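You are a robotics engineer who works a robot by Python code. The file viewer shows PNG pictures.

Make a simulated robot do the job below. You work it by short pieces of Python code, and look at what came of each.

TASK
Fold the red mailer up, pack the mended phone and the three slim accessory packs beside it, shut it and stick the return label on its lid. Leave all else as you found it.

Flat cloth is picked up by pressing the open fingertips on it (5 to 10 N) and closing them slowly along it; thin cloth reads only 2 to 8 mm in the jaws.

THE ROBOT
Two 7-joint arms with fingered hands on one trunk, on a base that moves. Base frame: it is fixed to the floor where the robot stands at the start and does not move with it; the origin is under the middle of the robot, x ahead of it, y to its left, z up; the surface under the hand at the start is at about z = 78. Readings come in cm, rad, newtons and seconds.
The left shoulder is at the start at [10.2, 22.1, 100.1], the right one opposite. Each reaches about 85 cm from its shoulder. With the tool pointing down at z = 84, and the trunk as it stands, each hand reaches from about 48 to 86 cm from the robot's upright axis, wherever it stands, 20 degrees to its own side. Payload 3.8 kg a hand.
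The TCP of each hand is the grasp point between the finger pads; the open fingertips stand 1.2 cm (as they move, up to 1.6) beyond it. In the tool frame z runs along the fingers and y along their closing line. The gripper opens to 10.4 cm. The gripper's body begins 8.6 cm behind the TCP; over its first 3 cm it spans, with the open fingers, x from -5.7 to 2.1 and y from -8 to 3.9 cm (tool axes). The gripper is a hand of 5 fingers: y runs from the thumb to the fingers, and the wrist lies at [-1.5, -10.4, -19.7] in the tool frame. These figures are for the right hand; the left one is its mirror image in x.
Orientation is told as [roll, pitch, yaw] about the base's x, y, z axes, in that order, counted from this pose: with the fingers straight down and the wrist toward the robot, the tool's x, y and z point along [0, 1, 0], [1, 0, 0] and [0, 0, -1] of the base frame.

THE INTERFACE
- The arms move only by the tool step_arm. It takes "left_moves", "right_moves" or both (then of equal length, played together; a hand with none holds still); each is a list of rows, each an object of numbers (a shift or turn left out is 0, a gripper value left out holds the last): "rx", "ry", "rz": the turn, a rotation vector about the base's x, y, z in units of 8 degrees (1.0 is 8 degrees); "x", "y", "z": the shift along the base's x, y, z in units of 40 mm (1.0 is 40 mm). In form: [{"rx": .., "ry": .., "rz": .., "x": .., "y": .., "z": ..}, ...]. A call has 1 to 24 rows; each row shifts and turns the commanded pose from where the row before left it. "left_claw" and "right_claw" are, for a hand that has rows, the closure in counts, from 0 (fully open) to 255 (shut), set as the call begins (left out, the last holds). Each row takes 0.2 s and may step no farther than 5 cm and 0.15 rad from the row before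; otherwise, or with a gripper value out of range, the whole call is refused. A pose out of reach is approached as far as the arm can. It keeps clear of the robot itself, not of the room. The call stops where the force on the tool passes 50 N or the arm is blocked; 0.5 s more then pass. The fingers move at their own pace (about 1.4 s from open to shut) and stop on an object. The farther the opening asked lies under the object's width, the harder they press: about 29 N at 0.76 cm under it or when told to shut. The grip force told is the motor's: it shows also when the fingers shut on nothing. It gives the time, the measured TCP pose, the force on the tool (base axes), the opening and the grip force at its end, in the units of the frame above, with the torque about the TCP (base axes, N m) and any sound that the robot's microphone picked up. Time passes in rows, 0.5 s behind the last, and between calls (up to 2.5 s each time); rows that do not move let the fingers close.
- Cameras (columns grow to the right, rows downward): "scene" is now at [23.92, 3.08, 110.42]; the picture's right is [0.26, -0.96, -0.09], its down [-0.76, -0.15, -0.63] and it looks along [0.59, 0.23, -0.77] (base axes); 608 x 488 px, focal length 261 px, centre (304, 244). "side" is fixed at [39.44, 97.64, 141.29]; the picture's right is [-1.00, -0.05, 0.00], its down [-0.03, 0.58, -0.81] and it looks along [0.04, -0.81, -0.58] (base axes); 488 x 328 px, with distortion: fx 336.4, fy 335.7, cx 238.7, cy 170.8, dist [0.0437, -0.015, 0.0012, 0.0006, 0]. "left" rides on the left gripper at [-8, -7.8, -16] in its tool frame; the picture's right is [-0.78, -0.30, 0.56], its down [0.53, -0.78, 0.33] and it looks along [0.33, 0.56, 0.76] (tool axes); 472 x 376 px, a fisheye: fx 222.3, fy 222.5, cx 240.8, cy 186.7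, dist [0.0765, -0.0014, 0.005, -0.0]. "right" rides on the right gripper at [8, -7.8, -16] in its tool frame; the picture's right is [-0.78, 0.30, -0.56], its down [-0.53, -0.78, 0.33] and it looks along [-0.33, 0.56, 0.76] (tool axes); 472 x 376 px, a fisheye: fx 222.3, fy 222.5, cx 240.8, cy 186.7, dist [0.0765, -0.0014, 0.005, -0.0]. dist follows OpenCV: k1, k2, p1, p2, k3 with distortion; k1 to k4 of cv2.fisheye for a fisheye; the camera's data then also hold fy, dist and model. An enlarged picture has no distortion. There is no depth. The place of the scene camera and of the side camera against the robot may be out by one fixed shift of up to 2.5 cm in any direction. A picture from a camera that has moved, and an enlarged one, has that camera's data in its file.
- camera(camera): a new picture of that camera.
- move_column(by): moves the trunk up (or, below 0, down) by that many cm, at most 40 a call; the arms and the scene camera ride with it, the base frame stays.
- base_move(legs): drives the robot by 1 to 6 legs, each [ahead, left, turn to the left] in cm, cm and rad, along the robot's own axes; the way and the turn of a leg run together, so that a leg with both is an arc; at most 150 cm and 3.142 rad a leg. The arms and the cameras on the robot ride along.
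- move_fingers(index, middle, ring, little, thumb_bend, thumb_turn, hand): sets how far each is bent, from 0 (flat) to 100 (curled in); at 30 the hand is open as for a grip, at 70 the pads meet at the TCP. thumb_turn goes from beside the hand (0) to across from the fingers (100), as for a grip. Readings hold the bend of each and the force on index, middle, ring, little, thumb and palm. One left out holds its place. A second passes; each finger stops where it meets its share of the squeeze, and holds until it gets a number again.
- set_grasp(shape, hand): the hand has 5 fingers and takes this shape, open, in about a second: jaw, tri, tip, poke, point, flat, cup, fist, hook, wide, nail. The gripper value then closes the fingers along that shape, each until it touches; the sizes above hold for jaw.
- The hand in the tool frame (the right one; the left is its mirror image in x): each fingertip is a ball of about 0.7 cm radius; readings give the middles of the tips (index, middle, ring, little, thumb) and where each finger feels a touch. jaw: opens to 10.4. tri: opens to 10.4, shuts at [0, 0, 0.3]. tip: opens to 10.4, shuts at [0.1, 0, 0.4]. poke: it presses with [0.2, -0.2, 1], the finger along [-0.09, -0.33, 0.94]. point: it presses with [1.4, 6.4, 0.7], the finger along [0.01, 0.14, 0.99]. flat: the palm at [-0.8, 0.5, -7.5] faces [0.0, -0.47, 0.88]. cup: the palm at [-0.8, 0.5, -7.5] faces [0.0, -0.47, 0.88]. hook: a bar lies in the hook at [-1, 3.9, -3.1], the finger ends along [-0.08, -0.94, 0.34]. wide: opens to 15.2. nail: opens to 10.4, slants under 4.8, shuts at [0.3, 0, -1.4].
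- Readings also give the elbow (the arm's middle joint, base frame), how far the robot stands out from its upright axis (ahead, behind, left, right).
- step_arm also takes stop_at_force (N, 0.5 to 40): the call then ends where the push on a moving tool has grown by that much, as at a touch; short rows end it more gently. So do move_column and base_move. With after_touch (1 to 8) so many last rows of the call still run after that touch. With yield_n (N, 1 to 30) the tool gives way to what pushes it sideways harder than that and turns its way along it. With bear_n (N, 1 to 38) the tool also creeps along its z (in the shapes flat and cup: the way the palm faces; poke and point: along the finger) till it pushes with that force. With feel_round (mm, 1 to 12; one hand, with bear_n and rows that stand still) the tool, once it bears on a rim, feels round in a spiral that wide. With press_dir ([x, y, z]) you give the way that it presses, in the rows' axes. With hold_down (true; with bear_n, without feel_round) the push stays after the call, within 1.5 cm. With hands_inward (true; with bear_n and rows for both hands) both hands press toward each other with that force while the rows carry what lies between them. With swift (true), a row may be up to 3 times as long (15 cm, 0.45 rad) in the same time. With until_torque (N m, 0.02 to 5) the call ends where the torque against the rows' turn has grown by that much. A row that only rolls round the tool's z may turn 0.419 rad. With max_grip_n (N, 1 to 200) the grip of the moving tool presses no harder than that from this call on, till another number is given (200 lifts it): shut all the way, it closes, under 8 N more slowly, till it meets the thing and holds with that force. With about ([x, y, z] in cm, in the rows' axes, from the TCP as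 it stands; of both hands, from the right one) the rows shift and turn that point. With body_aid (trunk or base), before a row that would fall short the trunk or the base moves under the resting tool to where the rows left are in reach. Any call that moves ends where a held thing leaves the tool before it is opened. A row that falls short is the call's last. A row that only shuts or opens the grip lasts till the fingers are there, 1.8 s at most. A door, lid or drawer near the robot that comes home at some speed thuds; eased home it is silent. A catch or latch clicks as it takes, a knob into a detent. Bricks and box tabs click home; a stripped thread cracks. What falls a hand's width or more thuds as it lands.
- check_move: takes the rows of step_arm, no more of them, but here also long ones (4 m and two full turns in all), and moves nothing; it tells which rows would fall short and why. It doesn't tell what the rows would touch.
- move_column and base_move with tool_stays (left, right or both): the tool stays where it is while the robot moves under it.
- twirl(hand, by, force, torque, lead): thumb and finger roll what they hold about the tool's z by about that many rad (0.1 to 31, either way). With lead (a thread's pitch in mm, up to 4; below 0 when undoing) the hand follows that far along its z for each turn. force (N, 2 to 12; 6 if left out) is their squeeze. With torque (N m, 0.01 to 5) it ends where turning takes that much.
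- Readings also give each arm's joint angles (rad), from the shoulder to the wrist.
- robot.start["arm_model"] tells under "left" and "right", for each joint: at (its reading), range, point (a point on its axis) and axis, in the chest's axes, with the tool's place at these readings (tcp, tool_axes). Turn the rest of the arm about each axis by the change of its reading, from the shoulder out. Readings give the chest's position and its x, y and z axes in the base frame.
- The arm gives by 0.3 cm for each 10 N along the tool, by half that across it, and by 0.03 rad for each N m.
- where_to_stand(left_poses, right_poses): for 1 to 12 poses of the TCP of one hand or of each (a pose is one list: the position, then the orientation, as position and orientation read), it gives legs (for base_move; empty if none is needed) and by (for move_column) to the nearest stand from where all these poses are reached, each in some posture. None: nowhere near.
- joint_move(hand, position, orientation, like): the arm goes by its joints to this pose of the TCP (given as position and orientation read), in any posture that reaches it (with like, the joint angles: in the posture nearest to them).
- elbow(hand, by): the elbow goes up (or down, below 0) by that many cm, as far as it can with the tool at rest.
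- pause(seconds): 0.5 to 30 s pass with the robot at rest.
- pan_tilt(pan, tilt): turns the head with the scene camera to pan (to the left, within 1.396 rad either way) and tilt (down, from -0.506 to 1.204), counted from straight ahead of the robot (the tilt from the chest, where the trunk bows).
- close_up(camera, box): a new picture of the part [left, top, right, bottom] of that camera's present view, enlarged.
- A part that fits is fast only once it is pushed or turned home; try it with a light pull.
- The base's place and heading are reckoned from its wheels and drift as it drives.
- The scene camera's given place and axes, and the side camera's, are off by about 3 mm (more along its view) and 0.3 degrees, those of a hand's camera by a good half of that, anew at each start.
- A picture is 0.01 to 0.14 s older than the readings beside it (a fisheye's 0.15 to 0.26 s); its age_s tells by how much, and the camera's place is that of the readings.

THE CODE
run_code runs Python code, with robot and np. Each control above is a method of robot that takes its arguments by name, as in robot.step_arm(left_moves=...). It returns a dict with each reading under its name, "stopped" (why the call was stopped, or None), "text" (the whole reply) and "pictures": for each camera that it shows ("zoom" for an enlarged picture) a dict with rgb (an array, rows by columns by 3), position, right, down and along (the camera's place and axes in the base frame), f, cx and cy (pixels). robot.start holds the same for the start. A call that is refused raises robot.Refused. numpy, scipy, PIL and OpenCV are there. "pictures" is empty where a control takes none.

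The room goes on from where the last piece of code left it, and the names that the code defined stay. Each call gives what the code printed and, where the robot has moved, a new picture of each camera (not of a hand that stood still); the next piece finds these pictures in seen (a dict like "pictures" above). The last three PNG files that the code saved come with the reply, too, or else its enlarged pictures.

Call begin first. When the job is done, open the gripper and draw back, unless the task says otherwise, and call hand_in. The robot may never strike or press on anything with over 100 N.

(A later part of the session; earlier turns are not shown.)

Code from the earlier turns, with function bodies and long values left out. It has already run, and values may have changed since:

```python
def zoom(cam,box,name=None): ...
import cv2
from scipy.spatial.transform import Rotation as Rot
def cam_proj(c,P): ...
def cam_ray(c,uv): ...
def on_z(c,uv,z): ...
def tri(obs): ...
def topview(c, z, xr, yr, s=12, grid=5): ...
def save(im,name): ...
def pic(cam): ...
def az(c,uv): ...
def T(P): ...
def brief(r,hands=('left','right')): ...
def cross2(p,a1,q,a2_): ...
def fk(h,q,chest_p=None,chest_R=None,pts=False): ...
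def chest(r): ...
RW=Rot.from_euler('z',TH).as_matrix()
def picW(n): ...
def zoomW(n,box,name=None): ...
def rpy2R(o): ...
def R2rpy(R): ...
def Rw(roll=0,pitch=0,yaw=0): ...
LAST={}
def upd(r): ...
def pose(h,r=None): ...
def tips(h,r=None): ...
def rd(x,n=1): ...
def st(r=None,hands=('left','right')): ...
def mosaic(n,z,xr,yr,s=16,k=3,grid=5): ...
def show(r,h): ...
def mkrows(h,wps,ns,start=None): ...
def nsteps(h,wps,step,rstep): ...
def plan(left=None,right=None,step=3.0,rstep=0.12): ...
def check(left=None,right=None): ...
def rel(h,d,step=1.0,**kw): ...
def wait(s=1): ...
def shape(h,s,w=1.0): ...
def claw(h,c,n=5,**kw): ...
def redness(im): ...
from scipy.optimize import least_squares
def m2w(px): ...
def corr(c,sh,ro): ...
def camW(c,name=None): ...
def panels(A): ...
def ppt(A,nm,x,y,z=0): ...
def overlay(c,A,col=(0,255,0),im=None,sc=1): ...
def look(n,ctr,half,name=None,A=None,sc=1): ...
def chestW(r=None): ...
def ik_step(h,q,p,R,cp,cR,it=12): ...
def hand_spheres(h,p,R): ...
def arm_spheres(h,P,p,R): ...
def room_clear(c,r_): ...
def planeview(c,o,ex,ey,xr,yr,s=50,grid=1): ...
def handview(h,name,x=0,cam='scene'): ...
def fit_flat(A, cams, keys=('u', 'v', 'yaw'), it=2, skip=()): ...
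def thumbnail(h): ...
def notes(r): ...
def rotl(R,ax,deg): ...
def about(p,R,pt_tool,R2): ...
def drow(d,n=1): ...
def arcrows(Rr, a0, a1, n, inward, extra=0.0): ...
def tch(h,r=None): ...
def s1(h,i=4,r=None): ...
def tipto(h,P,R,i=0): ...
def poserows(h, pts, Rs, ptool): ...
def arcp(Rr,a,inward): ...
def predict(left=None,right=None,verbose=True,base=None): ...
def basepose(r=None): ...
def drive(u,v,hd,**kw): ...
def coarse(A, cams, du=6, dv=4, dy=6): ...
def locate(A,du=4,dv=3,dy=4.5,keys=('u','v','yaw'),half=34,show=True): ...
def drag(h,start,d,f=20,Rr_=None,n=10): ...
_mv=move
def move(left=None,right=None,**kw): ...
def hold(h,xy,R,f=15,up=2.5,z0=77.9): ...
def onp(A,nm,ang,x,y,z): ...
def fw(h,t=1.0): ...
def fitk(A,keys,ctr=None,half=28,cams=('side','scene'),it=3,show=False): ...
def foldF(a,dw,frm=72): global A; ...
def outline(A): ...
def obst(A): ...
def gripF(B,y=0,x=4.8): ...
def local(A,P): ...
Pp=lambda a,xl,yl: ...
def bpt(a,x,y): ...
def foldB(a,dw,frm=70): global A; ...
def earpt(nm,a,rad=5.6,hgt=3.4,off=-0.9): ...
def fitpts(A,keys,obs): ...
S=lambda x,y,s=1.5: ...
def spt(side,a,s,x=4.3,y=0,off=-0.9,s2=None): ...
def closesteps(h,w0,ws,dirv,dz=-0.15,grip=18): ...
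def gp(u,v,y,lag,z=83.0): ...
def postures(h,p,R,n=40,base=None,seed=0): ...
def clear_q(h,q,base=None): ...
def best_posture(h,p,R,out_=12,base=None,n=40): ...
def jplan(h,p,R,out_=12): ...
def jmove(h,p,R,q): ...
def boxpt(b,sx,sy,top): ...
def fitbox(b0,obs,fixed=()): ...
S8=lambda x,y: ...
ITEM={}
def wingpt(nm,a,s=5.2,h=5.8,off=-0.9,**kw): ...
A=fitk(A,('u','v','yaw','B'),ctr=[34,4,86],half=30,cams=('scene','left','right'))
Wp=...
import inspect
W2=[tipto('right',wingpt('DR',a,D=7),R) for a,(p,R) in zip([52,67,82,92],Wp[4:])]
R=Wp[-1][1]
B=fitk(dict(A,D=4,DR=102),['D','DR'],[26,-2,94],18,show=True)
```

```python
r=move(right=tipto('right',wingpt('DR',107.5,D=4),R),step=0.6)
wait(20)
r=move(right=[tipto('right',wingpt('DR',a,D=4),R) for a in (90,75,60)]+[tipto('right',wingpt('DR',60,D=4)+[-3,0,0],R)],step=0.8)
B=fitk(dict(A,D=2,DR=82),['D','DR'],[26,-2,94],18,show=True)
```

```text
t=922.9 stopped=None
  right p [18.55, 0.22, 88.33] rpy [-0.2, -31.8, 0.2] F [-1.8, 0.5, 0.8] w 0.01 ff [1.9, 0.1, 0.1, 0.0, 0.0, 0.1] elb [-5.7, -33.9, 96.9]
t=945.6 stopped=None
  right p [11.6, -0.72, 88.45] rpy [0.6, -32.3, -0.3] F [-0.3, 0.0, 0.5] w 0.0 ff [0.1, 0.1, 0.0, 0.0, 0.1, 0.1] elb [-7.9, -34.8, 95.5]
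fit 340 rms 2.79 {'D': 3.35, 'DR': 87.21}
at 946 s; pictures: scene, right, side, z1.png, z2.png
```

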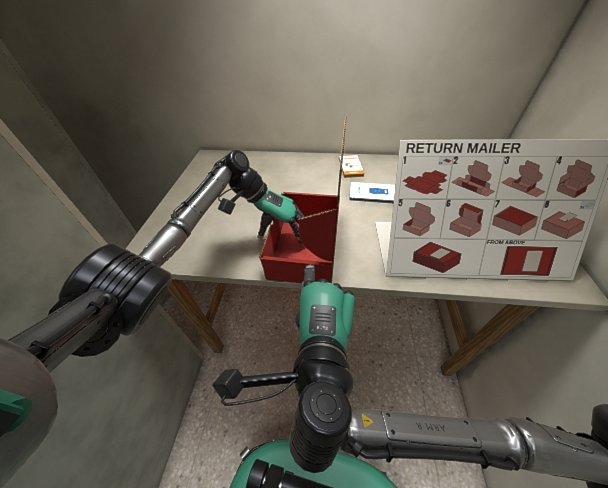

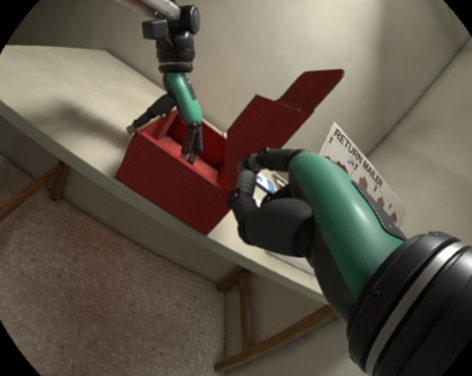

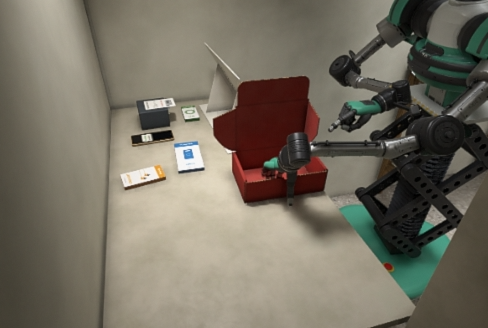

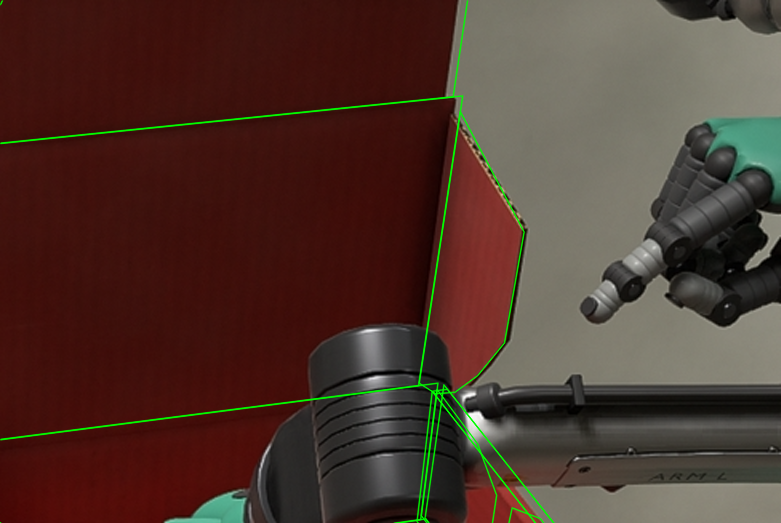

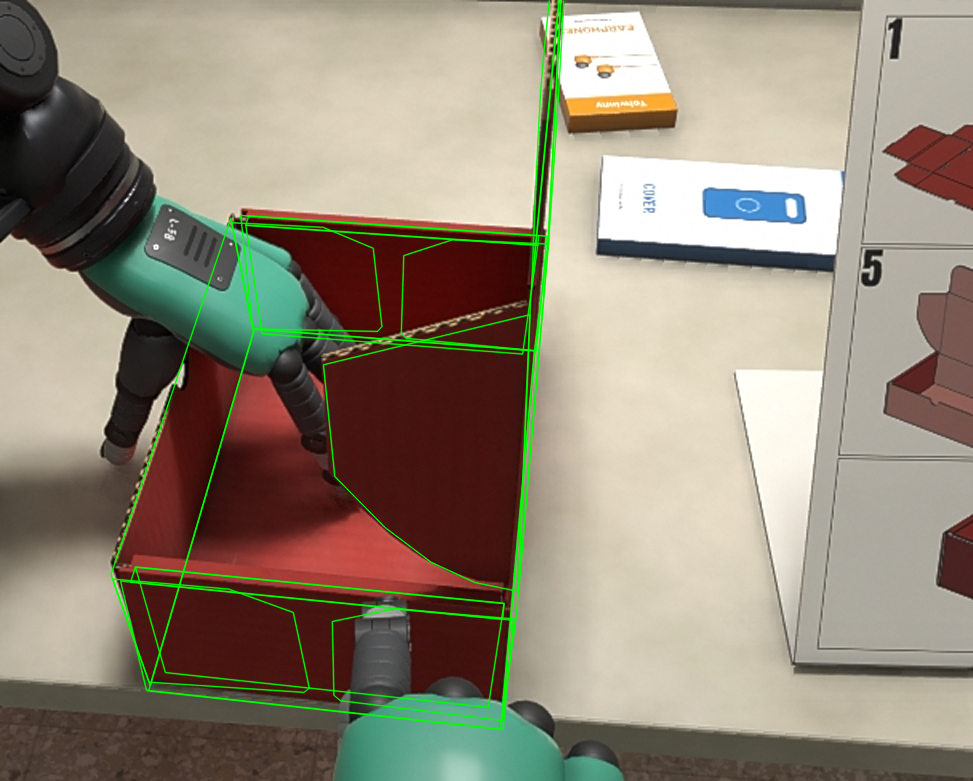

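```python
A=fitk(dict(A,D=3,DR=83),['u','v','yaw','D','DR'],[32,0,92],24)
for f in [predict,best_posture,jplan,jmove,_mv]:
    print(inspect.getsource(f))
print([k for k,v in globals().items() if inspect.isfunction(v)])
```

```text
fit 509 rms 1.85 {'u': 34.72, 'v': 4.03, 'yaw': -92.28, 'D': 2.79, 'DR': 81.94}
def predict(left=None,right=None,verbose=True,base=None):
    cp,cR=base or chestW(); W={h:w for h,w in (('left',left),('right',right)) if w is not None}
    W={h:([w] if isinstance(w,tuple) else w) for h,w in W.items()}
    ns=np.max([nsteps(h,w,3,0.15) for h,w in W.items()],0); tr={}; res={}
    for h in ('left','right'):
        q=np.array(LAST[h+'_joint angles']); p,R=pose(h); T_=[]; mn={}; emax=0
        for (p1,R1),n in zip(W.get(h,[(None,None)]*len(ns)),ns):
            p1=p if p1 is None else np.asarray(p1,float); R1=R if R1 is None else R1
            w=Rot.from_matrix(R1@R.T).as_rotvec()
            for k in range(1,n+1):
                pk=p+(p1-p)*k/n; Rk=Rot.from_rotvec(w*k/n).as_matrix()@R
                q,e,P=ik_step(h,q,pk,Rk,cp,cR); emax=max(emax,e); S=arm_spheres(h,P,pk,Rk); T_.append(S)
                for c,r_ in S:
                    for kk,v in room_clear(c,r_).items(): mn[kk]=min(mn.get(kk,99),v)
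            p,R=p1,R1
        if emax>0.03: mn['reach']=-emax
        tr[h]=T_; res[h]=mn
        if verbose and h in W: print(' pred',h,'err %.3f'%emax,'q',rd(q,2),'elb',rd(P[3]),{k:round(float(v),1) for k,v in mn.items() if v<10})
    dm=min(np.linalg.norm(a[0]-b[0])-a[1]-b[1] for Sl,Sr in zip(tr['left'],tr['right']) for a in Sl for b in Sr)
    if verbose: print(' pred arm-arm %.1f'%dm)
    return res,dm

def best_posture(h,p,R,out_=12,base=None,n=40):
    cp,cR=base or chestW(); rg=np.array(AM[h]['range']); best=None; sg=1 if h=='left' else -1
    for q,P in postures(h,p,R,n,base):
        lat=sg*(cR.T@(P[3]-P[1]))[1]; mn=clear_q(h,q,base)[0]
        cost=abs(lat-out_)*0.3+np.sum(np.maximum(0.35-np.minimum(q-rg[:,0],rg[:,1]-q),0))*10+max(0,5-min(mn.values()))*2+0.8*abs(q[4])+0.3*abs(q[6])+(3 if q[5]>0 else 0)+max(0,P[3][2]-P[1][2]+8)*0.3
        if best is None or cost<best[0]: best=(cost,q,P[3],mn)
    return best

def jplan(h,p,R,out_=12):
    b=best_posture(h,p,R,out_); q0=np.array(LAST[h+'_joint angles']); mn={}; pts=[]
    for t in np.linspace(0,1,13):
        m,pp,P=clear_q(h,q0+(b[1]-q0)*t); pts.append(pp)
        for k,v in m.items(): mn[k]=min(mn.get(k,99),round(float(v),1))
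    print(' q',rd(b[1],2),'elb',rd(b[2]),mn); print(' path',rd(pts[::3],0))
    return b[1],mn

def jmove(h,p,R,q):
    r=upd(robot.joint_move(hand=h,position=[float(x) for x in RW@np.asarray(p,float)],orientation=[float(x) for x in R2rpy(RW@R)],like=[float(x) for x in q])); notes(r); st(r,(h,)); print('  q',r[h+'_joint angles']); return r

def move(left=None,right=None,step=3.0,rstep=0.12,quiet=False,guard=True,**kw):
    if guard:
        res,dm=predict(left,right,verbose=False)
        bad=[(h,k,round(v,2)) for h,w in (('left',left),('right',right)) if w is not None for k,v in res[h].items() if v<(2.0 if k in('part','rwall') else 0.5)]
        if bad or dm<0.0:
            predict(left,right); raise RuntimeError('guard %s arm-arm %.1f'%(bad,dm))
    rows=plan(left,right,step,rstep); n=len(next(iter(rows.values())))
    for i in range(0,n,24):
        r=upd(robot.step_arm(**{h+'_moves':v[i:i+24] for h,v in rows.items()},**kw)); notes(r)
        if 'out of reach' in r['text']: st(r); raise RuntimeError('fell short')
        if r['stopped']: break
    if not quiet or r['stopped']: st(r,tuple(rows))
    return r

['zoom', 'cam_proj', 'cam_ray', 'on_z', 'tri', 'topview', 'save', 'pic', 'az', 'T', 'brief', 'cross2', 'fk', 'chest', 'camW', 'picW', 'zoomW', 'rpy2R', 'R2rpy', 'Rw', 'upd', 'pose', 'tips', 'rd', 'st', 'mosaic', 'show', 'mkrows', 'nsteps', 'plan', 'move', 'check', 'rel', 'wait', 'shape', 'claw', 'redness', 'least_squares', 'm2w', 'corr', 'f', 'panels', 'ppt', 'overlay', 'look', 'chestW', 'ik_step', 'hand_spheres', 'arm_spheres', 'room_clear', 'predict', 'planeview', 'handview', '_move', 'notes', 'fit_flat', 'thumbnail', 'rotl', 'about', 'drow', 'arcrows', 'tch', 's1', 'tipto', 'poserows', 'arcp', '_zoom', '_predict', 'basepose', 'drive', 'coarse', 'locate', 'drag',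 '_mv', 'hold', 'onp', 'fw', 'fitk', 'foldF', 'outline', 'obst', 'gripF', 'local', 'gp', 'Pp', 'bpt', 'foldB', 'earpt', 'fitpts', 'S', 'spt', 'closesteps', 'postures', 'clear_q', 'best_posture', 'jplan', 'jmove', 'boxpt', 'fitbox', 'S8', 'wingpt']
at 946 s; pictures: 855_zoom.png, 857_zoom.png
```

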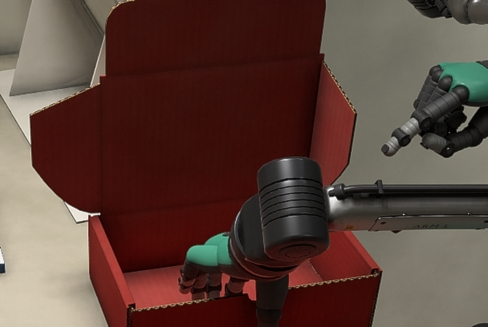

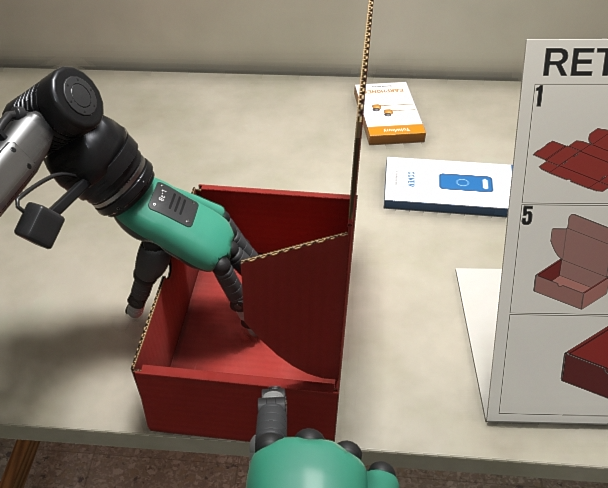

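```python
print(chestW(), basepose(), ITEM)
```

```text
(array([-26.43741517,  -3.15469163, 117.59      ]), array([[ 0.98381128,  0.14091037,  0.11030922],
       [-0.14002646,  0.99006418, -0.01566671],
       [-0.1114    ,  0.        ,  0.9938    ]])) [-26.1724952   -2.90747227  -8.11380189] {'blue': array([ 58.55990835, -16.30595169, -92.7855718 ,  16.7469683 ,
         8.31312177,   1.24796692]), 'orange': array([73.95039913, -8.49629556,  9.27096174, 12.43031523,  6.79992429,
        1.34331997]), 'green': array([ 52.6668748 , -48.45812648, -90.08826118,  11.75942741,
         5.95673841,   1.32236276]), 'phone': array([ 69.32609639, -32.61304426,   2.19176093,  15.14565855,
         6.88201436,   0.84353849]), 'printer': array([ 67.45810548, -46.30520799,   2.19066528,  10.93536311,
        11.5786107 ,   7.27442717])}
at 946 s; pictures: none, as the robot has not moved
```

```python
_room_clear=room_clear
LIDS=[]
def setlid(B):
    LIDS.clear()
    if B is None: return
    for nm in ('D','T','DL','DR'):
        M,poly=panels(B)[nm]; poly=np.array(poly); LIDS.append((np.linalg.inv(M),poly.min(0),poly.max(0)))
def room_clear(c,r_):
    d=_room_clear(c,r_)
    d['prn']=np.linalg.norm([max(58.8-c[0],c[0]-73.2,0),max(-52.2-c[1],c[1]+40.3,0),max(c[2]-85.6,0)])-r_
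    if LIDS:
        m=99
        for Mi,lo,hi in LIDS:
            x=Mi[:3,:3]@c+Mi[:3,3]; m=min(m,np.linalg.norm([max(lo[0]-x[0],x[0]-hi[0],0),max(lo[1]-x[1],x[1]-hi[1],0),x[2]]))
        d['lid']=m-r_
    return d
def mkbase(u,v,hd,z,pitch=6.4):
    return (np.array([u-0.25,v,z]),Rot.from_euler('ZY',[hd,pitch],degrees=True).as_matrix())
p,R,P,_=fk('left',LAST['left_joint angles'],*chestW(),True); print(rd(P), np.linalg.norm(P[3]-P[1]),np.linalg.norm(P[5]-P[3]))
setlid(dict(A,u=38,v=22,yaw=0))
import time
G={'blue':([58.6,-15,79.2],Rw(yaw=-3)),'phone':([68.5,-32.6,79.2],Rw(yaw=-88)),'orange':([73,-8.6,79.2],Rw(yaw=-81)),'green':([52.7,-48.5,78.5],Rw(yaw=-90))}
t0=time.time()
for b in [(5,-20,-20,118),(0,-20,-20,118),(5,-20,-35,122),(-5,-15,-20,115)]:
    for k,(p,R) in G.items():
        o=best_posture('left',p,R,base=mkbase(*b),n=8)
        print(b,k,None if o is None else (rd(o[1],2),rd(o[2]),{a:round(float(v),1) for a,v in o[3].items() if v<8}))
print(time.time()-t0)
```

```text
[[-20.4, 11.3, 117.2], [-19.4, 18.2, 117.2], [-13.0, 20.6, 111.7], [4.0, 24.7, 100.7], [14.7, 24.2, 98.7], [36.5, 19.9, 99.6], [36.5, 16.7, 95.1]] 29.351226000537743 32.926384310800664
(5, -20, -20, 118) blue ([0.32, 0.7, -0.51, 1.97, 0.2, -1.37, 0.96], [29.0, 13.5, 95.3], {'table': 7.3, 'sign': 1.2, 'lid': 1.3})
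(5, -20, -20, 118) phone ([1.3, 0.3, -1.35, 0.64, 1.86, -0.96, -1.1], [43.3, -4.3, 107.4], {'table': 7.3, 'sign': 3.6, 'prn': 4.3})
(5, -20, -20, 118) orange ([0.92, 0.48, -0.19, 0.75, 1.1, -1.4, -1.35], [40.1, 4.6, 101.7], {'wall': 5.5, 'table': 7.3, 'lid': -1.9})
(5, -20, -20, 118) green ([1.31, 0.15, -1.58, 1.03, 1.55, -0.73, -0.45], [42.1, -8.7, 106.9], {'table': 6.6, 'sign': -1.3, 'prn': 0.8})
(0, -20, -20, 118) blue ([0.34, 0.45, -0.31, 1.79, 0.11, -1.34, 0.67], [23.4, 7.6, 92.3], {'table': 6.4, 'sign': 1.0, 'lid': 7.3})
(0, -20, -20, 118) phone None
(0, -20, -20, 118) orange None
(0, -20, -20, 118) green ([1.32, 0.02, -1.54, 0.69, 1.76, -0.78, -0.76], [35.9, -12.2, 107.4], {'table': 6.6, 'sign': -3.9, 'prn': 0.8})
(5, -20, -35, 122) blue ([-0.17, 0.81, -0.13, 2.07, 0.15, -1.24, 1.1], [30.4, 14.6, 101.2], {'table': 7.3, 'sign': 1.2, 'lid': -0.1})
(5, -20, -35, 122) phone ([0.78, 0.57, -0.53, 1.03, 1.27, -1.1, -0.98], [43.5, -2.6, 103.2], {'table': 7.3, 'sign': 5.1, 'prn': 4.3, 'lid': 5.7})
(5, -20, -35, 122) orange ([0.61, 0.4, 0.63, 1.0, 0.64, -1.6, -1.5], [40.2, -1.9, 99.7], {'wall': 5.5, 'table': 7.3, 'sign': 5.6, 'lid': 4.3})
(5, -20, -35, 122) green ([1.09, 0.51, -1.36, 1.29, 1.26, -0.71, -0.27], [45.9, -7.4, 107.0], {'table': 6.6, 'sign': -1.2, 'prn': 0.8})
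(-5, -15, -20, 115) blue ([0.72, 0.53, -0.64, 1.56, 0.28, -1.34, 0.85], [26.3, 11.2, 94.5], {'table': 7.3, 'sign': 1.2, 'lid': 3.9})
(-5, -15, -20, 115) phone None
(-5, -15, -20, 115) orange None
(-5, -15, -20, 115) green None
3.4098243713378906
at 946 s; pictures: none, as the robot has not moved
```

```python
c=picW('side'); print(rd(c['position']))
z=zoomW('side',[300,0,488,328])
im=cv2.resize(z['rgb'],None,fx=2,fy=2,interpolation=cv2.INTER_CUBIC).copy()
b=basepose(); a=np.radians(b[2]); ex=np.array([np.cos(a),np.sin(a),0]); ey=np.array([-np.sin(a),np.cos(a),0])
for zz in (25,78,100):
  for y in (12,):
    for x in (0,10,20,30):
        uv=cam_proj(z,np.array([b[0],b[1],zz])+ex*x+ey*y)[0]*2
        cv2.circle(im,(int(uv[0]),int(uv[1])),3,(255,255,0),-1); cv2.putText(im,'%d,%d'%(x,zz),(int(uv[0])+3,int(uv[1])),0,0.4,(255,255,0))
save(im,'a.png'); print(im.shape)
print(robot.where_to_stand(left_poses=[list(map(float,np.r_[RW@np.array(p),R2rpy(RW@R)])) for p,R in G.values()])['text'])
```

```text
[68.9, 80.0, 141.7]
(654, 976, 3)
legs: [[37.5, -15.0, 0.0], [0.0, 0.0, -0.262]]
by: -10.0
at 946 s; pictures: scene, side, a.png
```

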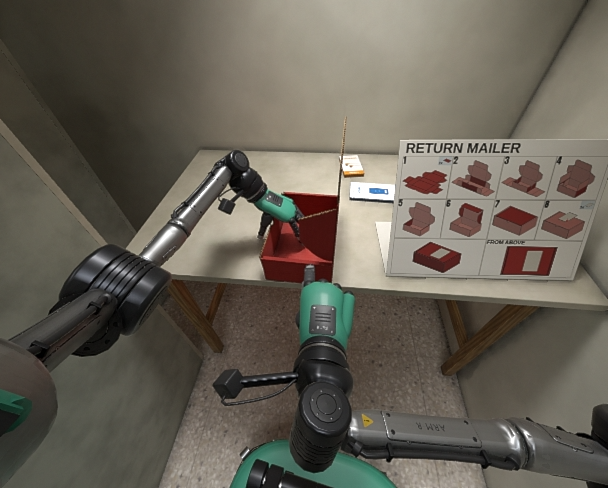

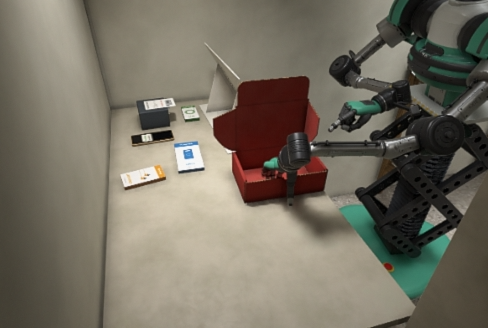

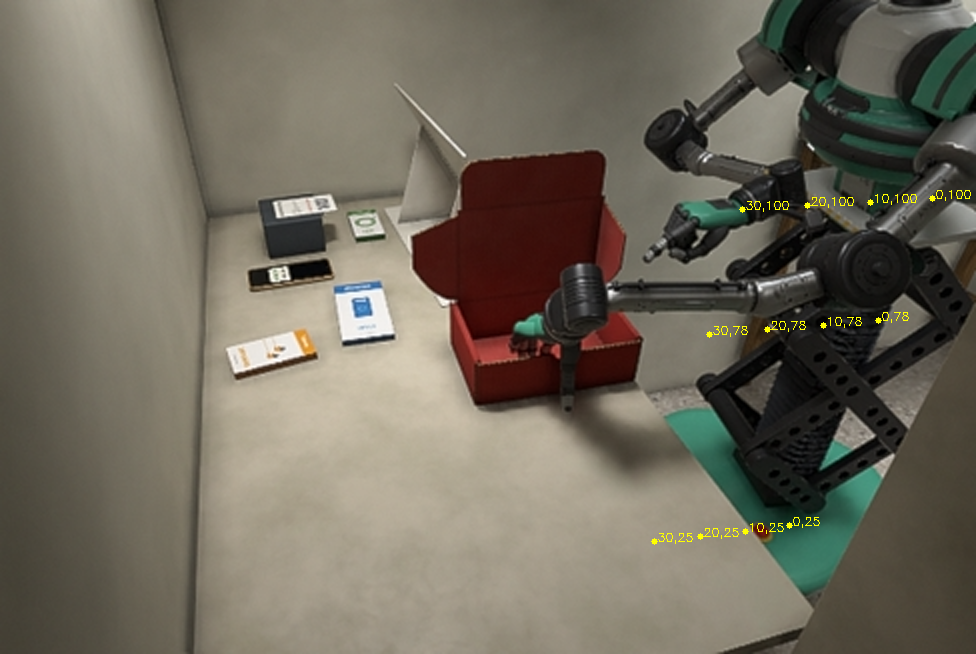

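```python
def sol(far,near):
    def res(x):
        o=np.array([b[0],b[1],x[2]])+ex*x[0]
        return np.r_[cam_proj(z,o-ey*x[1])[0]*2-far, cam_proj(z,o+ey*x[1])[0]*2-near]
    s=least_squares(res,[15,10,60]); print(rd(s.x),rd(s.fun))
sol((705,385),(755,447)); sol((735,270),(800,318))
z2=zoomW('side',[340,100,488,300]); save(cv2.resize(z2['rgb'],None,fx=2,fy=2,interpolation=cv2.INTER_CUBIC),'a.png')
```

```text
[13.5, 10.1, 48.0] [2.8, -1.9, -2.5, 1.7]
[13.7, 9.9, 77.5] [5.4, -5.1, -4.7, 4.5]
at 946 s; pictures: a.png
```

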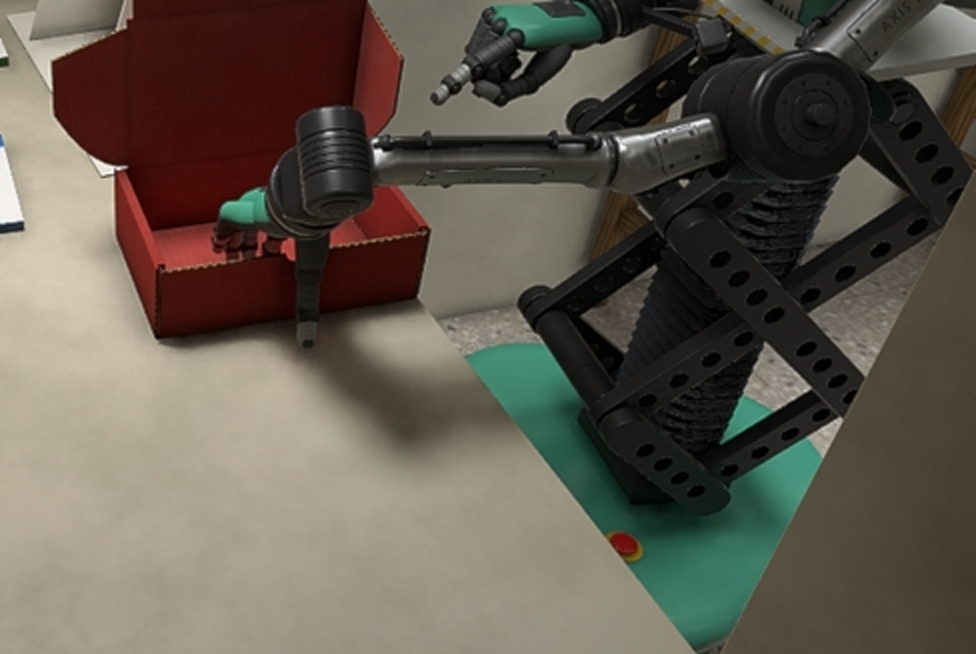

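```python
print(robot.start['chest position'],robot.start['chest axes'],robot.start['trunk travel left (down, up)'],robot.start['stands out'])
def mkbase(u,v,hd,z=None,pitch=None,dx=None):
    cp0=np.array(robot.start['chest position']); ax=np.array(robot.start['chest axes'])
    p0=np.degrees(np.arcsin(-ax[0][2]))
    t=(z-cp0[2])/(117.59-cp0[2]); pitch=p0+(6.4-p0)*t; dx=cp0[0]+(-0.25-cp0[0])*t
    a=np.radians(hd)
    return (np.array([u+dx*np.cos(a),v+dx*np.sin(a),z]),Rot.from_euler('ZY',[hd,pitch],degrees=True).as_matrix())
for b_ in [(1,-20,-20,103),(1,-20,-35,103),(1,-15,-30,103),(1,-20,-30,110)]:
    for k,(p,R) in G.items():
        o=best_posture('left',p,R,base=mkbase(*b_),n=12)
        print(b_,k,None if o is None else (rd(o[1],2),rd(o[2]),{a:round(float(v),1) for a,v in o[3].items() if v<8}))
```

```text
[6.35, 0.04, 101.42] [[0.9459, 0.0, -0.3246], [0.0, 1.0, 0.0], [0.3246, 0.0, 0.9459]] [-10.0, 35.6] [56.5, 31.6, 52.5, 50.6]
(1, -20, -20, 103) blue ([0.75, 0.86, -0.41, 2.23, 0.53, -1.72, 0.96], [35.2, 13.9, 85.0], {'table': -0.9, 'sign': 1.2, 'lid': -2.2})
(1, -20, -20, 103) phone ([1.42, 0.43, -0.78, 1.11, 1.36, -1.38, -0.75], [45.0, -1.6, 91.6], {'table': 5.7, 'sign': 6.0, 'prn': 4.3, 'lid': 4.6})
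(1, -20, -20, 103) orange ([1.17, 0.64, -0.17, 1.13, 1.19, -1.69, -1.05], [42.0, 6.6, 88.5], {'wall': 5.5, 'table': 2.6, 'lid': -3.9})
(1, -20, -20, 103) green ([1.53, 0.28, -1.2, 1.4, 1.32, -1.13, -0.22], [45.1, -6.9, 92.9], {'table': 6.6, 'sign': -1.2, 'prn': 0.8})
(1, -20, -35, 103) blue ([0.06, 0.91, 0.35, 2.42, 0.57, -1.71, 0.92], [33.9, 13.0, 84.6], {'table': -1.3, 'sign': 1.2, 'lid': -1.6})
(1, -20, -35, 103) phone ([1.13, 0.85, -0.52, 1.45, 1.41, -1.38, -0.65], [47.2, 0.2, 89.8], {'table': 3.9, 'sign': 5.8, 'prn': 4.3, 'lid': 3.2})
(1, -20, -35, 103) orange ([-0.38, 2.48, -0.49, 1.34, 0.63, 1.01, 1.17], [45.6, -0.9, 117.2], {'wall': 5.5, 'table': 7.3, 'lid': 7.6})
(1, -20, -35, 103) green ([1.15, 0.53, -0.72, 1.72, 1.08, -1.37, -0.17], [46.2, -8.6, 86.0], {'table': 0.1, 'sign': -1.2, 'prn': 0.8})
(1, -15, -30, 103) blue ([0.59, 0.93, -0.25, 2.31, 0.52, -1.77, 1.07], [38.5, 15.4, 85.4], {'table': -0.5, 'sign': 1.2, 'lid': -2.8})
(1, -15, -30, 103) phone ([1.31, 0.56, -0.64, 1.24, 1.29, -1.39, -0.65], [47.1, 0.2, 90.0], {'table': 4.1, 'prn': 4.3, 'lid': 3.2})
(1, -15, -30, 103) orange ([-0.46, 2.4, -0.05, 1.32, 0.23, 0.86, 1.49], [44.9, 8.2, 115.2], {'wall': 5.5, 'table': 7.3, 'lid': -0.0})
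(1, -15, -30, 103) green ([1.51, 0.39, -1.15, 1.43, 1.27, -1.13, -0.13], [47.6, -6.3, 92.7], {'table': 6.6, 'sign': -1.2, 'prn': 0.8})
(1, -20, -30, 110) blue ([0.18, 0.58, 0.04, 2.21, 0.22, -1.61, 0.69], [27.8, 8.6, 84.7], {'table': -1.2, 'sign': 1.2, 'lid': 3.8})
(1, -20, -30, 110) phone ([1.07, 0.52, -0.48, 1.12, 1.2, -1.36, -0.86], [43.0, -3.4, 94.0], {'table': 7.3, 'sign': 4.1, 'prn': 4.3, 'lid': 6.1})
(1, -20, -30, 110) orange ([1.96, 0.18, 2.19, 1.08, -1.48, -1.42, -2.16], [46.1, -11.8, 112.3], {'wall': 5.5, 'table': 7.3, 'sign': 1.5})
(1, -20, -30, 110) green ([1.37, 0.51, -1.3, 1.42, 1.35, -0.94, -0.23], [45.4, -6.3, 99.1], {'table': 6.6, 'sign': -1.2, 'prn': 0.8})
at 946 s; pictures: none, as the robot has not moved
```

```python
z=look('side',[45,-40,88],24,'a.png',sc=2)
save(cv2.resize(z['rgb'],None,fx=2.4,fy=2.4,interpolation=cv2.INTER_CUBIC),'a.png'); Zs=z
```

```text
at 946 s; pictures: a.png
```

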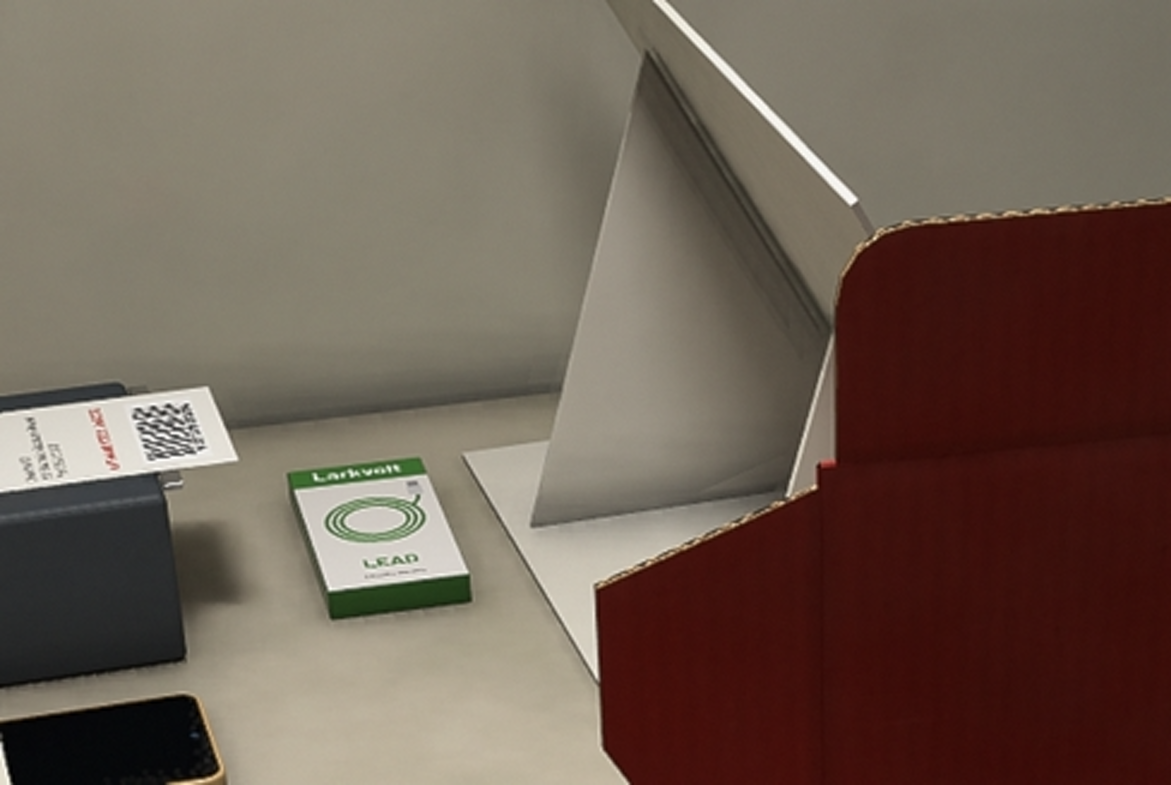

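```python
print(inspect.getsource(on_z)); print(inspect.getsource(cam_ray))
pb=on_z(Zs,np.array([532,527])/2.4,78.4); print(rd(pb), rd(on_z(Zs,np.array([463,453])/2.4,78.4)))
def on_v(c,uv,v):
    p=on_z(c,uv,0); o=c['position']; return o+(p-o)*(v-o[1])/(p[1]-o[1])
ap=on_v(Zs,np.array([646,52])/2.4,pb[1]); print(rd(ap))
print(rd(on_z(Zs,np.array([832,330])/2.4,ap[2])))
print(rd(on_v(Zs,np.array([853,205])/2.4,-15.3)))
for px in [(289,473),(421,458),(468,572),(329,591)]: print(rd(on_z(Zs,np.array(px)/2.4,79.4)))
for px in [(207,386),(239,461)]: print(rd(on_z(Zs,np.array(px)/2.4,85.45)))
```

```text
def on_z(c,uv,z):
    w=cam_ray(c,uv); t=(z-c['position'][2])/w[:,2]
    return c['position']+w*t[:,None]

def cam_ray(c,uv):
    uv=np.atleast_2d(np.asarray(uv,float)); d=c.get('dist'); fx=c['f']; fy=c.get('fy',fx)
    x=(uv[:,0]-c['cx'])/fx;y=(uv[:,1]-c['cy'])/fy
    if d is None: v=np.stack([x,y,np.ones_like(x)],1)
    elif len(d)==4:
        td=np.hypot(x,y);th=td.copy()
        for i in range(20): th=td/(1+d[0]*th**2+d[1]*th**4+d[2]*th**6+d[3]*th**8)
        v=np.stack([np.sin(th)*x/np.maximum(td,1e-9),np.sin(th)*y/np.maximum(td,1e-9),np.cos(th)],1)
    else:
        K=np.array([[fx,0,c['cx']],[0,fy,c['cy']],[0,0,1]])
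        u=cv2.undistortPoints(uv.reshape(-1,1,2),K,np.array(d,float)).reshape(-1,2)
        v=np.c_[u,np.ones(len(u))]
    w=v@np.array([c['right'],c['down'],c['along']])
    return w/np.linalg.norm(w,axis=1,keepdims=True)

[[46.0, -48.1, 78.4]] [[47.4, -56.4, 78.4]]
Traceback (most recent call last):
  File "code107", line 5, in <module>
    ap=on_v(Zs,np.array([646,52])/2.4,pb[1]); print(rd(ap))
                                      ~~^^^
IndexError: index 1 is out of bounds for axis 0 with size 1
at 946 s; pictures: none, as the robot has not moved
```

```python
oz=lambda c,uv,z: on_z(c,uv,z)[0]
pb=oz(Zs,np.array([532,527])/2.4,78.4)
def on_v(c,uv,v):
    p=oz(c,uv,0); o=c['position']; return o+(p-o)*(v-o[1])/(p[1]-o[1])
ap=on_v(Zs,np.array([646,52])/2.4,pb[1]); print(rd(ap))
print(rd(oz(Zs,np.array([832,330])/2.4,ap[2])))
print(rd(on_v(Zs,np.array([853,205])/2.4,-15.3)))
for px in [(289,473),(421,458),(468,572),(329,591)]: print(rd(oz(Zs,np.array(px)/2.4,79.4)))
for px in [(207,386),(239,461)]: print(rd(oz(Zs,np.array(px)/2.4,85.45)))
```

```text
[40.2, -48.1, 98.6]
[40.7, -18.9, 98.6]
[41.0, -15.3, 104.3]
[55.6, -54.3, 79.4]
[49.7, -54.2, 79.4]
[49.7, -42.7, 79.4]
[55.6, -42.6, 79.4]
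[58.9, -50.6, 85.5]
[58.6, -42.9, 85.4]
at 946 s; pictures: none, as the robot has not moved
```

```python
def segd(x,a,b): t=np.clip((x-a)@(b-a)/((b-a)@(b-a)),0,1); return np.linalg.norm(x-a-t*(b-a))
SA=np.array([25.8,78.1]);SB=np.array([41.3,104.6]);SC=np.array([46.2,78.1]);SD=np.array([40.2,99.5])
def sign_d(c):
    x=np.array([c[0],c[2]]); dv=max(c[1]+15.3,0)
    m=min(np.hypot(segd(x,SA,SB),dv),np.hypot(segd(x,SA,np.array([47.4,78.4])),dv))
    cr=lambda a,b:(b-a)[0]*(x-a)[1]-(b-a)[1]*(x-a)[0]
    dd=0 if (cr(SA,SD)<0 and cr(SD,SC)<0 and x[1]>78) else min(segd(x,SA,SD),segd(x,SD,SC))
    for lo,hi in ((-25.5,-18.5),(-49,-46)): m=min(m,np.hypot(dd,max(lo-c[1],c[1]-hi,0)))
    return m
_rc2=room_clear
def room_clear(c,r_):
    d=_rc2(c,r_); d['sign']=sign_d(c)-r_; return d
def allp(h,p,R,base,n=14,top=3):
    o=[]
    for q,P in postures(h,p,R,n,base):
        mn=clear_q(h,q,base)[0]; mn2={k:v for k,v in mn.items() if k!='prn'}; o.append((min(mn2.values()),q,P[3],mn))
    o.sort(key=lambda x:-x[0])
    for m,q,e,mn in o[:top]: print('   ',rd(q,2),rd(e),{a:round(float(v),1) for a,v in mn.items() if v<8})
    if not o: print('    none')
for b_ in [(1,-20,-20,103),(1,-18,-30,105),(2,-20,-15,110)]:
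    print('L',b_); allp('left',[51.7,-48.5,78.5],Rw(yaw=-90),mkbase(*b_))
def mkb2(u,v,hd,z): return (np.array([u,v,z]),Rot.from_euler('ZY',[hd,0],degrees=True).as_matrix())
for b_ in [(3,-20,0,130),(3,-15,0,125),(3,-20,15,132),(3,-22,0,136)]:
    print('R',b_); allp('right',[53.2,-48.5,78.5],Rw(yaw=-90),mkb2(*b_))
```

```text
L (1, -20, -20, 103)
    [1.71, 0.33, -1.45, 1.44, 1.49, -0.97, -0.15] [46.3, -5.9, 97.4] {'table': 6.6, 'sign': 2.9, 'prn': 1.7}
    [2.0, 0.31, -1.84, 1.44, -1.31, 0.72, 2.96] [46.4, -6.5, 104.6] {'table': 6.6, 'sign': 2.3, 'prn': 1.7}
    [1.52, 0.28, -1.2, 1.44, 1.3, -1.14, -0.18] [45.1, -6.6, 92.7] {'table': 6.6, 'sign': 1.8, 'prn': 1.7}
L (1, -18, -30, 105)
    [1.61, 0.53, -1.42, 1.54, 1.41, -0.95, -0.08] [48.3, -5.5, 98.1] {'table': 6.6, 'sign': 2.9, 'prn': 1.7}
    [1.47, 0.5, -1.22, 1.54, 1.29, -1.06, -0.11] [47.3, -5.8, 94.8] {'table': 6.6, 'sign': 2.9, 'prn': 1.7}
    [2.23, 0.38, -2.25, 1.54, -0.99, 0.45, 2.9] [47.0, -9.0, 112.5] {'table': 6.6, 'sign': 2.9, 'prn': 1.7}
L (2, -20, -15, 110)
    [1.42, 0.1, -1.36, 1.15, 1.39, -0.96, -0.37] [41.0, -7.5, 99.4] {'table': 6.6, 'sign': 0.1, 'prn': 1.7}
    [1.53, 0.11, -1.52, 1.15, 1.54, -0.86, -0.36] [41.8, -7.4, 101.8] {'table': 6.6, 'sign': -0.1, 'prn': 1.7}
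    [1.38, 0.09, -1.29, 1.15, 1.33, -1.0, -0.38] [40.5, -7.7, 98.3] {'table': 6.6, 'sign': -0.4, 'prn': 1.7}
R (3, -20, 0, 130)
    [0.34, -0.22, 0.19, 1.17, -0.92, -1.45, 1.56] [19.3, -36.2, 104.1] {'table': 6.6, 'sign': -3.1, 'prn': 3.3}
    [0.33, -0.13, 0.05, 1.17, -0.79, -1.51, 1.62] [19.2, -38.5, 103.6] {'table': 6.6, 'sign': -3.1, 'prn': 3.3}
    [0.34, 0.03, -0.17, 1.17, -0.55, -1.6, 1.73] [19.5, -42.6, 103.5] {'table': 6.6, 'sign': -3.3, 'prn': 3.3}
R (3, -15, 0, 125)
    [1.27, 0.7, -1.93, 1.35, 0.97, -1.46, 2.47] [29.6, -53.9, 116.8] {'table': 6.6, 'sign': -2.8, 'rwall': 1.3, 'prn': 3.3}
    [0.64, 0.64, -0.95, 1.35, 0.34, -1.73, 2.12] [23.2, -52.6, 106.1] {'table': 6.6, 'sign': -4.1, 'rwall': 2.6, 'prn': 3.3}
    [0.7, 0.67, -1.05, 1.35, 0.41, -1.71, 2.17] [23.8, -53.2, 107.1] {'table': 6.6, 'sign': -4.1, 'rwall': 2.0, 'prn': 3.3}
R (3, -20, 15, 132)
    [0.14, -0.04, 0.28, 1.37, -0.73, -1.51, 1.61] [19.2, -38.1, 103.5] {'table': 6.6, 'sign': -3.2, 'prn': 3.3}
    [0.26, -0.29, 0.61, 1.37, -1.04, -1.32, 1.45] [20.2, -31.2, 105.2] {'table': 6.6, 'sign': -3.2, 'prn': 3.3}
    [0.12, 0.09, 0.13, 1.37, -0.57, -1.58, 1.71] [19.4, -41.6, 103.5] {'table': 6.6, 'sign': -3.2, 'prn': 3.3}
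R (3, -22, 0, 136)
    [1.24, 0.16, -2.55, 0.86, -1.63, 1.09, -0.56] [33.7, -47.0, 124.3] {'table': 6.6, 'sign': 0.4, 'prn': 3.3}
    [0.41, -0.12, 0.02, 0.86, -0.79, -1.38, 1.81] [21.3, -40.6, 110.6] {'table': 6.6, 'sign': -2.4, 'prn': 3.3}
    [0.41, -0.08, -0.07, 0.86, -0.7, -1.4, 1.84] [21.4, -41.5, 110.6] {'table': 6.6, 'sign': -2.4, 'prn': 3.3}
at 946 s; pictures: none, as the robot has not moved
```

```python
setlid(A)
def rb(x,y,z,b=None):
    b=basepose() if b is None else b; a=np.radians(b[2]); return np.array([b[0]+x*np.cos(a)-y*np.sin(a),b[1]+x*np.sin(a)+y*np.cos(a),z])
hd=basepose()[2]
for q in [(-0.3,0.2,0,1.1,0,0,0),(-0.3,0.2,0,1.1,0,-0.5,0),(-0.5,0.25,0,1.3,0,-0.5,0.5)]:
    p,R,P,_=fk('right',q,*chestW(),True); print(q,rd(p),rd(np.degrees(R2rpy(RW@R))-[0,0,19]),rd(P[3]),rd(P[5]))
Wk=[(rb(33,-10,88),Rw(0,-32,hd+10)),(rb(28,-30,80),Rw(0,-25,hd)),(rb(20,-33,66),Rw(0,-15,hd)),(rb(8,-33,56),Rw(0,0,hd))]
predict(right=Wk); check(right=Wk)
```

```text
(-0.3, 0.2, 0, 1.1, 0, 0, 0) [-6.1, -38.9, 43.6] [-10.5, -2.0, -3.1] [-35.1, -30.1, 89.8] [-17.1, -36.2, 62.9]
(-0.3, 0.2, 0, 1.1, 0, -0.5, 0) [-16.8, -38.8, 40.7] [-11.7, 26.1, -8.7] [-35.1, -30.1, 89.8] [-17.1, -36.2, 62.9]
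(-0.5, 0.25, 0, 1.3, 0, -0.5, 0.5) [-20.7, -37.8, 43.1] [-6.0, 22.6, -30.4] [-40.4, -30.8, 92.3] [-22.2, -36.3, 65.4]
 pred right err 0.147 q [-0.18, 1.23, -1.4, 1.78, -1.12, -0.89, 2.41] elb [-32.5, -51.5, 105.1] {'rwall': 0.4, 'reach': -0.1}
 pred arm-arm 11.3
right hand would fall short: row 1, 2, 3, 4 (row 1: joint 4 at its end (1 is at the shoulder); short by 5.4 cm and 0.0 rad; another posture of the arm reaches the last pose; with body_aid the robot looks for a place from which the rows are in reach)
right fingertips at the last pose, as now bent (base frame): [[-3.9, -39.5, 55.9], [-10.3, -43.1, 61.8], [-10.3, -44.7, 62.3], [-10.0, -45.8, 62.6], [-7.1, -39.7, 58.6]]
at 946 s; pictures: scene, side
```

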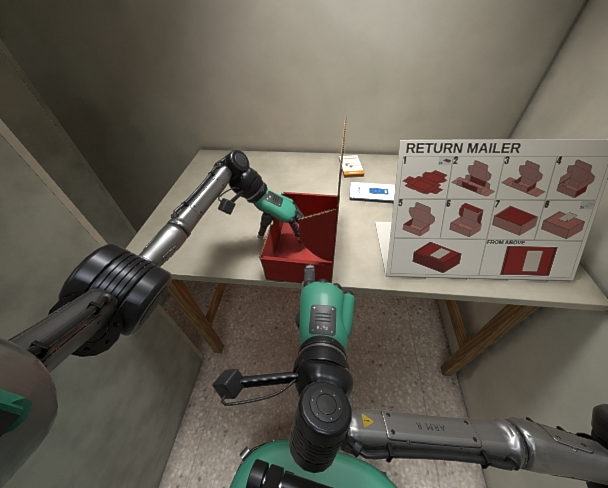

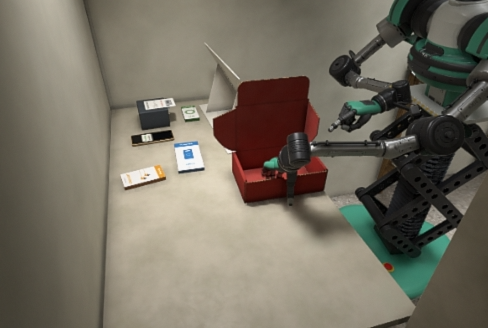

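```python
def jq(h,q1,n=12):
    q0=np.array(LAST[h+'_joint angles']); mn={}; pts=[]; el=[]
    for t in np.linspace(0,1,n+1):
        m,pp,P=clear_q(h,q0+(np.array(q1)-q0)*t); pts.append(pp); el.append(P[3])
        for k,v in m.items(): mn[k]=min(mn.get(k,99),round(float(v),1))
    print(' min',mn); print(' path',rd(pts[::3],0),' elb',rd(el[::3],0))
    p,R=fk(h,q1,*chestW()); U,_,Vt=np.linalg.svd(R); return p,U@Vt
qpark=(-0.45,0.18,0,1.5,0,-0.6,0)
p,R=jq('right',qpark)
```

```text
min {'part': 43.1, 'wall': 65.9, 'table': 4.3, 'sign': 8.2, 'rwall': 20.3, 'prn': 47.8, 'lid': 5.9}
 path [[11.0, -1.0, 88.0], [15.0, -2.0, 82.0], [15.0, -10.0, 71.0], [8.0, -21.0, 58.0], [-11.0, -35.0, 48.0]]  elb [[-8.0, -35.0, 95.0], [-15.0, -33.0, 91.0], [-22.0, -31.0, 89.0], [-31.0, -30.0, 89.0], [-39.0, -29.0, 91.0]]
at 946 s; pictures: none, as the robot has not moved
```

```python
for qm in [(0.1,0.3,-0.9,2.1,-0.3,-1.3,0.8),(0.0,0.3,-0.8,2.0,-0.3,-1.35,0.8)]:
    p,R=jq('right',qm); print(rd(p+R@[1.4,6.4,0.7]))
```

```text
min {'part': 43.1, 'wall': 72.0, 'table': 12.1, 'sign': 16.3, 'rwall': 20.3, 'prn': 55.9, 'lid': 11.1}
 path [[11.0, -1.0, 88.0], [11.0, -0.0, 86.0], [11.0, -1.0, 83.0], [10.0, -3.0, 80.0], [9.0, -6.0, 76.0]]  elb [[-8.0, -35.0, 95.0], [-12.0, -34.0, 93.0], [-16.0, -33.0, 91.0], [-20.0, -33.0, 89.0], [-25.0, -32.0, 89.0]]
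[15.3, -4.0, 76.0]
 min {'part': 43.1, 'wall': 71.5, 'table': 11.0, 'sign': 15.4, 'rwall': 20.3, 'prn': 55.2, 'lid': 10.7}
 path [[11.0, -1.0, 88.0], [11.0, -1.0, 85.0], [11.0, -3.0, 81.0], [9.0, -7.0, 75.0], [6.0, -11.0, 69.0]]  elb [[-8.0, -35.0, 95.0], [-12.0, -34.0, 92.0], [-17.0, -33.0, 90.0], [-22.0, -33.0, 89.0], [-28.0, -32.0, 89.0]]
[12.4, -10.3, 68.0]
at 946 s; pictures: none, as the robot has not moved
```

```python
qm=(0.0,0.3,-0.8,2.0,-0.3,-1.35,0.8)
p,R=jq('right',qm); r=jmove('right',p,R,qm)
if np.abs(np.array(r['right_joint angles'])-qm).max()<0.4:
    p,R=jq('right',qpark); r=jmove('right',p,R,qpark)
st(); print(LAST['stands out'])
```

```text
min {'part': 43.1, 'wall': 71.5, 'table': 11.0, 'sign': 15.4, 'rwall': 20.3, 'prn': 55.2, 'lid': 10.7}
 path [[11.0, -1.0, 88.0], [11.0, -1.0, 85.0], [11.0, -3.0, 81.0], [9.0, -7.0, 75.0], [6.0, -11.0, 69.0]]  elb [[-8.0, -35.0, 95.0], [-12.0, -34.0, 92.0], [-17.0, -33.0, 90.0], [-22.0, -33.0, 89.0], [-28.0, -32.0, 89.0]]
t=948.4 stopped=None
  right p [6.05, -11.02, 69.48] rpy [-3.1, 5.4, -4.8] F [-0.7, -0.4, 0.4] w 0.0 ff [0.1, 0.1, 0.0, 0.0, 0.1, 0.0] elb [-27.9, -31.7, 88.9]
  q [-0.016, 0.286, -0.792, 1.998, -0.314, -1.344, 0.785]
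 min {'part': 52.2, 'wall': 73.7, 'table': 11.9, 'sign': 15.7, 'rwall': 22.8, 'prn': 53.2, 'lid': 16.5}
 path [[6.0, -11.0, 70.0], [5.0, -16.0, 64.0], [2.0, -22.0, 58.0], [-3.0, -28.0, 52.0], [-11.0, -36.0, 48.0]]  elb [[-28.0, -32.0, 89.0], [-31.0, -31.0, 89.0], [-33.0, -30.0, 90.0], [-36.0, -30.0, 90.0], [-39.0, -29.0, 92.0]]
t=950.2 stopped=None
  right p [-10.75, -35.68, 47.91] rpy [-8.8, 17.8, -5.0] F [-0.6, -0.4, -0.6] w 0.0 ff [0.0, 0.1, 0.0, 0.1, 0.1, 0.1] elb [-38.8, -29.3, 91.5]
  q [-0.454, 0.183, 0.003, 1.506, 0.019, -0.599, -0.016]
t=950.2 stopped=None
  left p [35.09, 10.06, 79.55] rpy [0.7, 1.9, -92.4] F [-3.2, 3.1, 18.1] w 10.36 ff [0.0, 18.5, 0.0, 0.0, 0.0, 0.0] elb [4.5, 24.8, 100.8]
  right p [-10.75, -35.68, 47.91] rpy [-8.8, 17.8, -5.0] F [-0.6, -0.4, -0.6] w 0.0 ff [0.0, 0.1, 0.0, 0.1, 0.1, 0.1] elb [-38.8, -29.3, 91.5]
[65.3, 34.9, 38.4, 34.5]
at 950 s; pictures: scene, right, side
```

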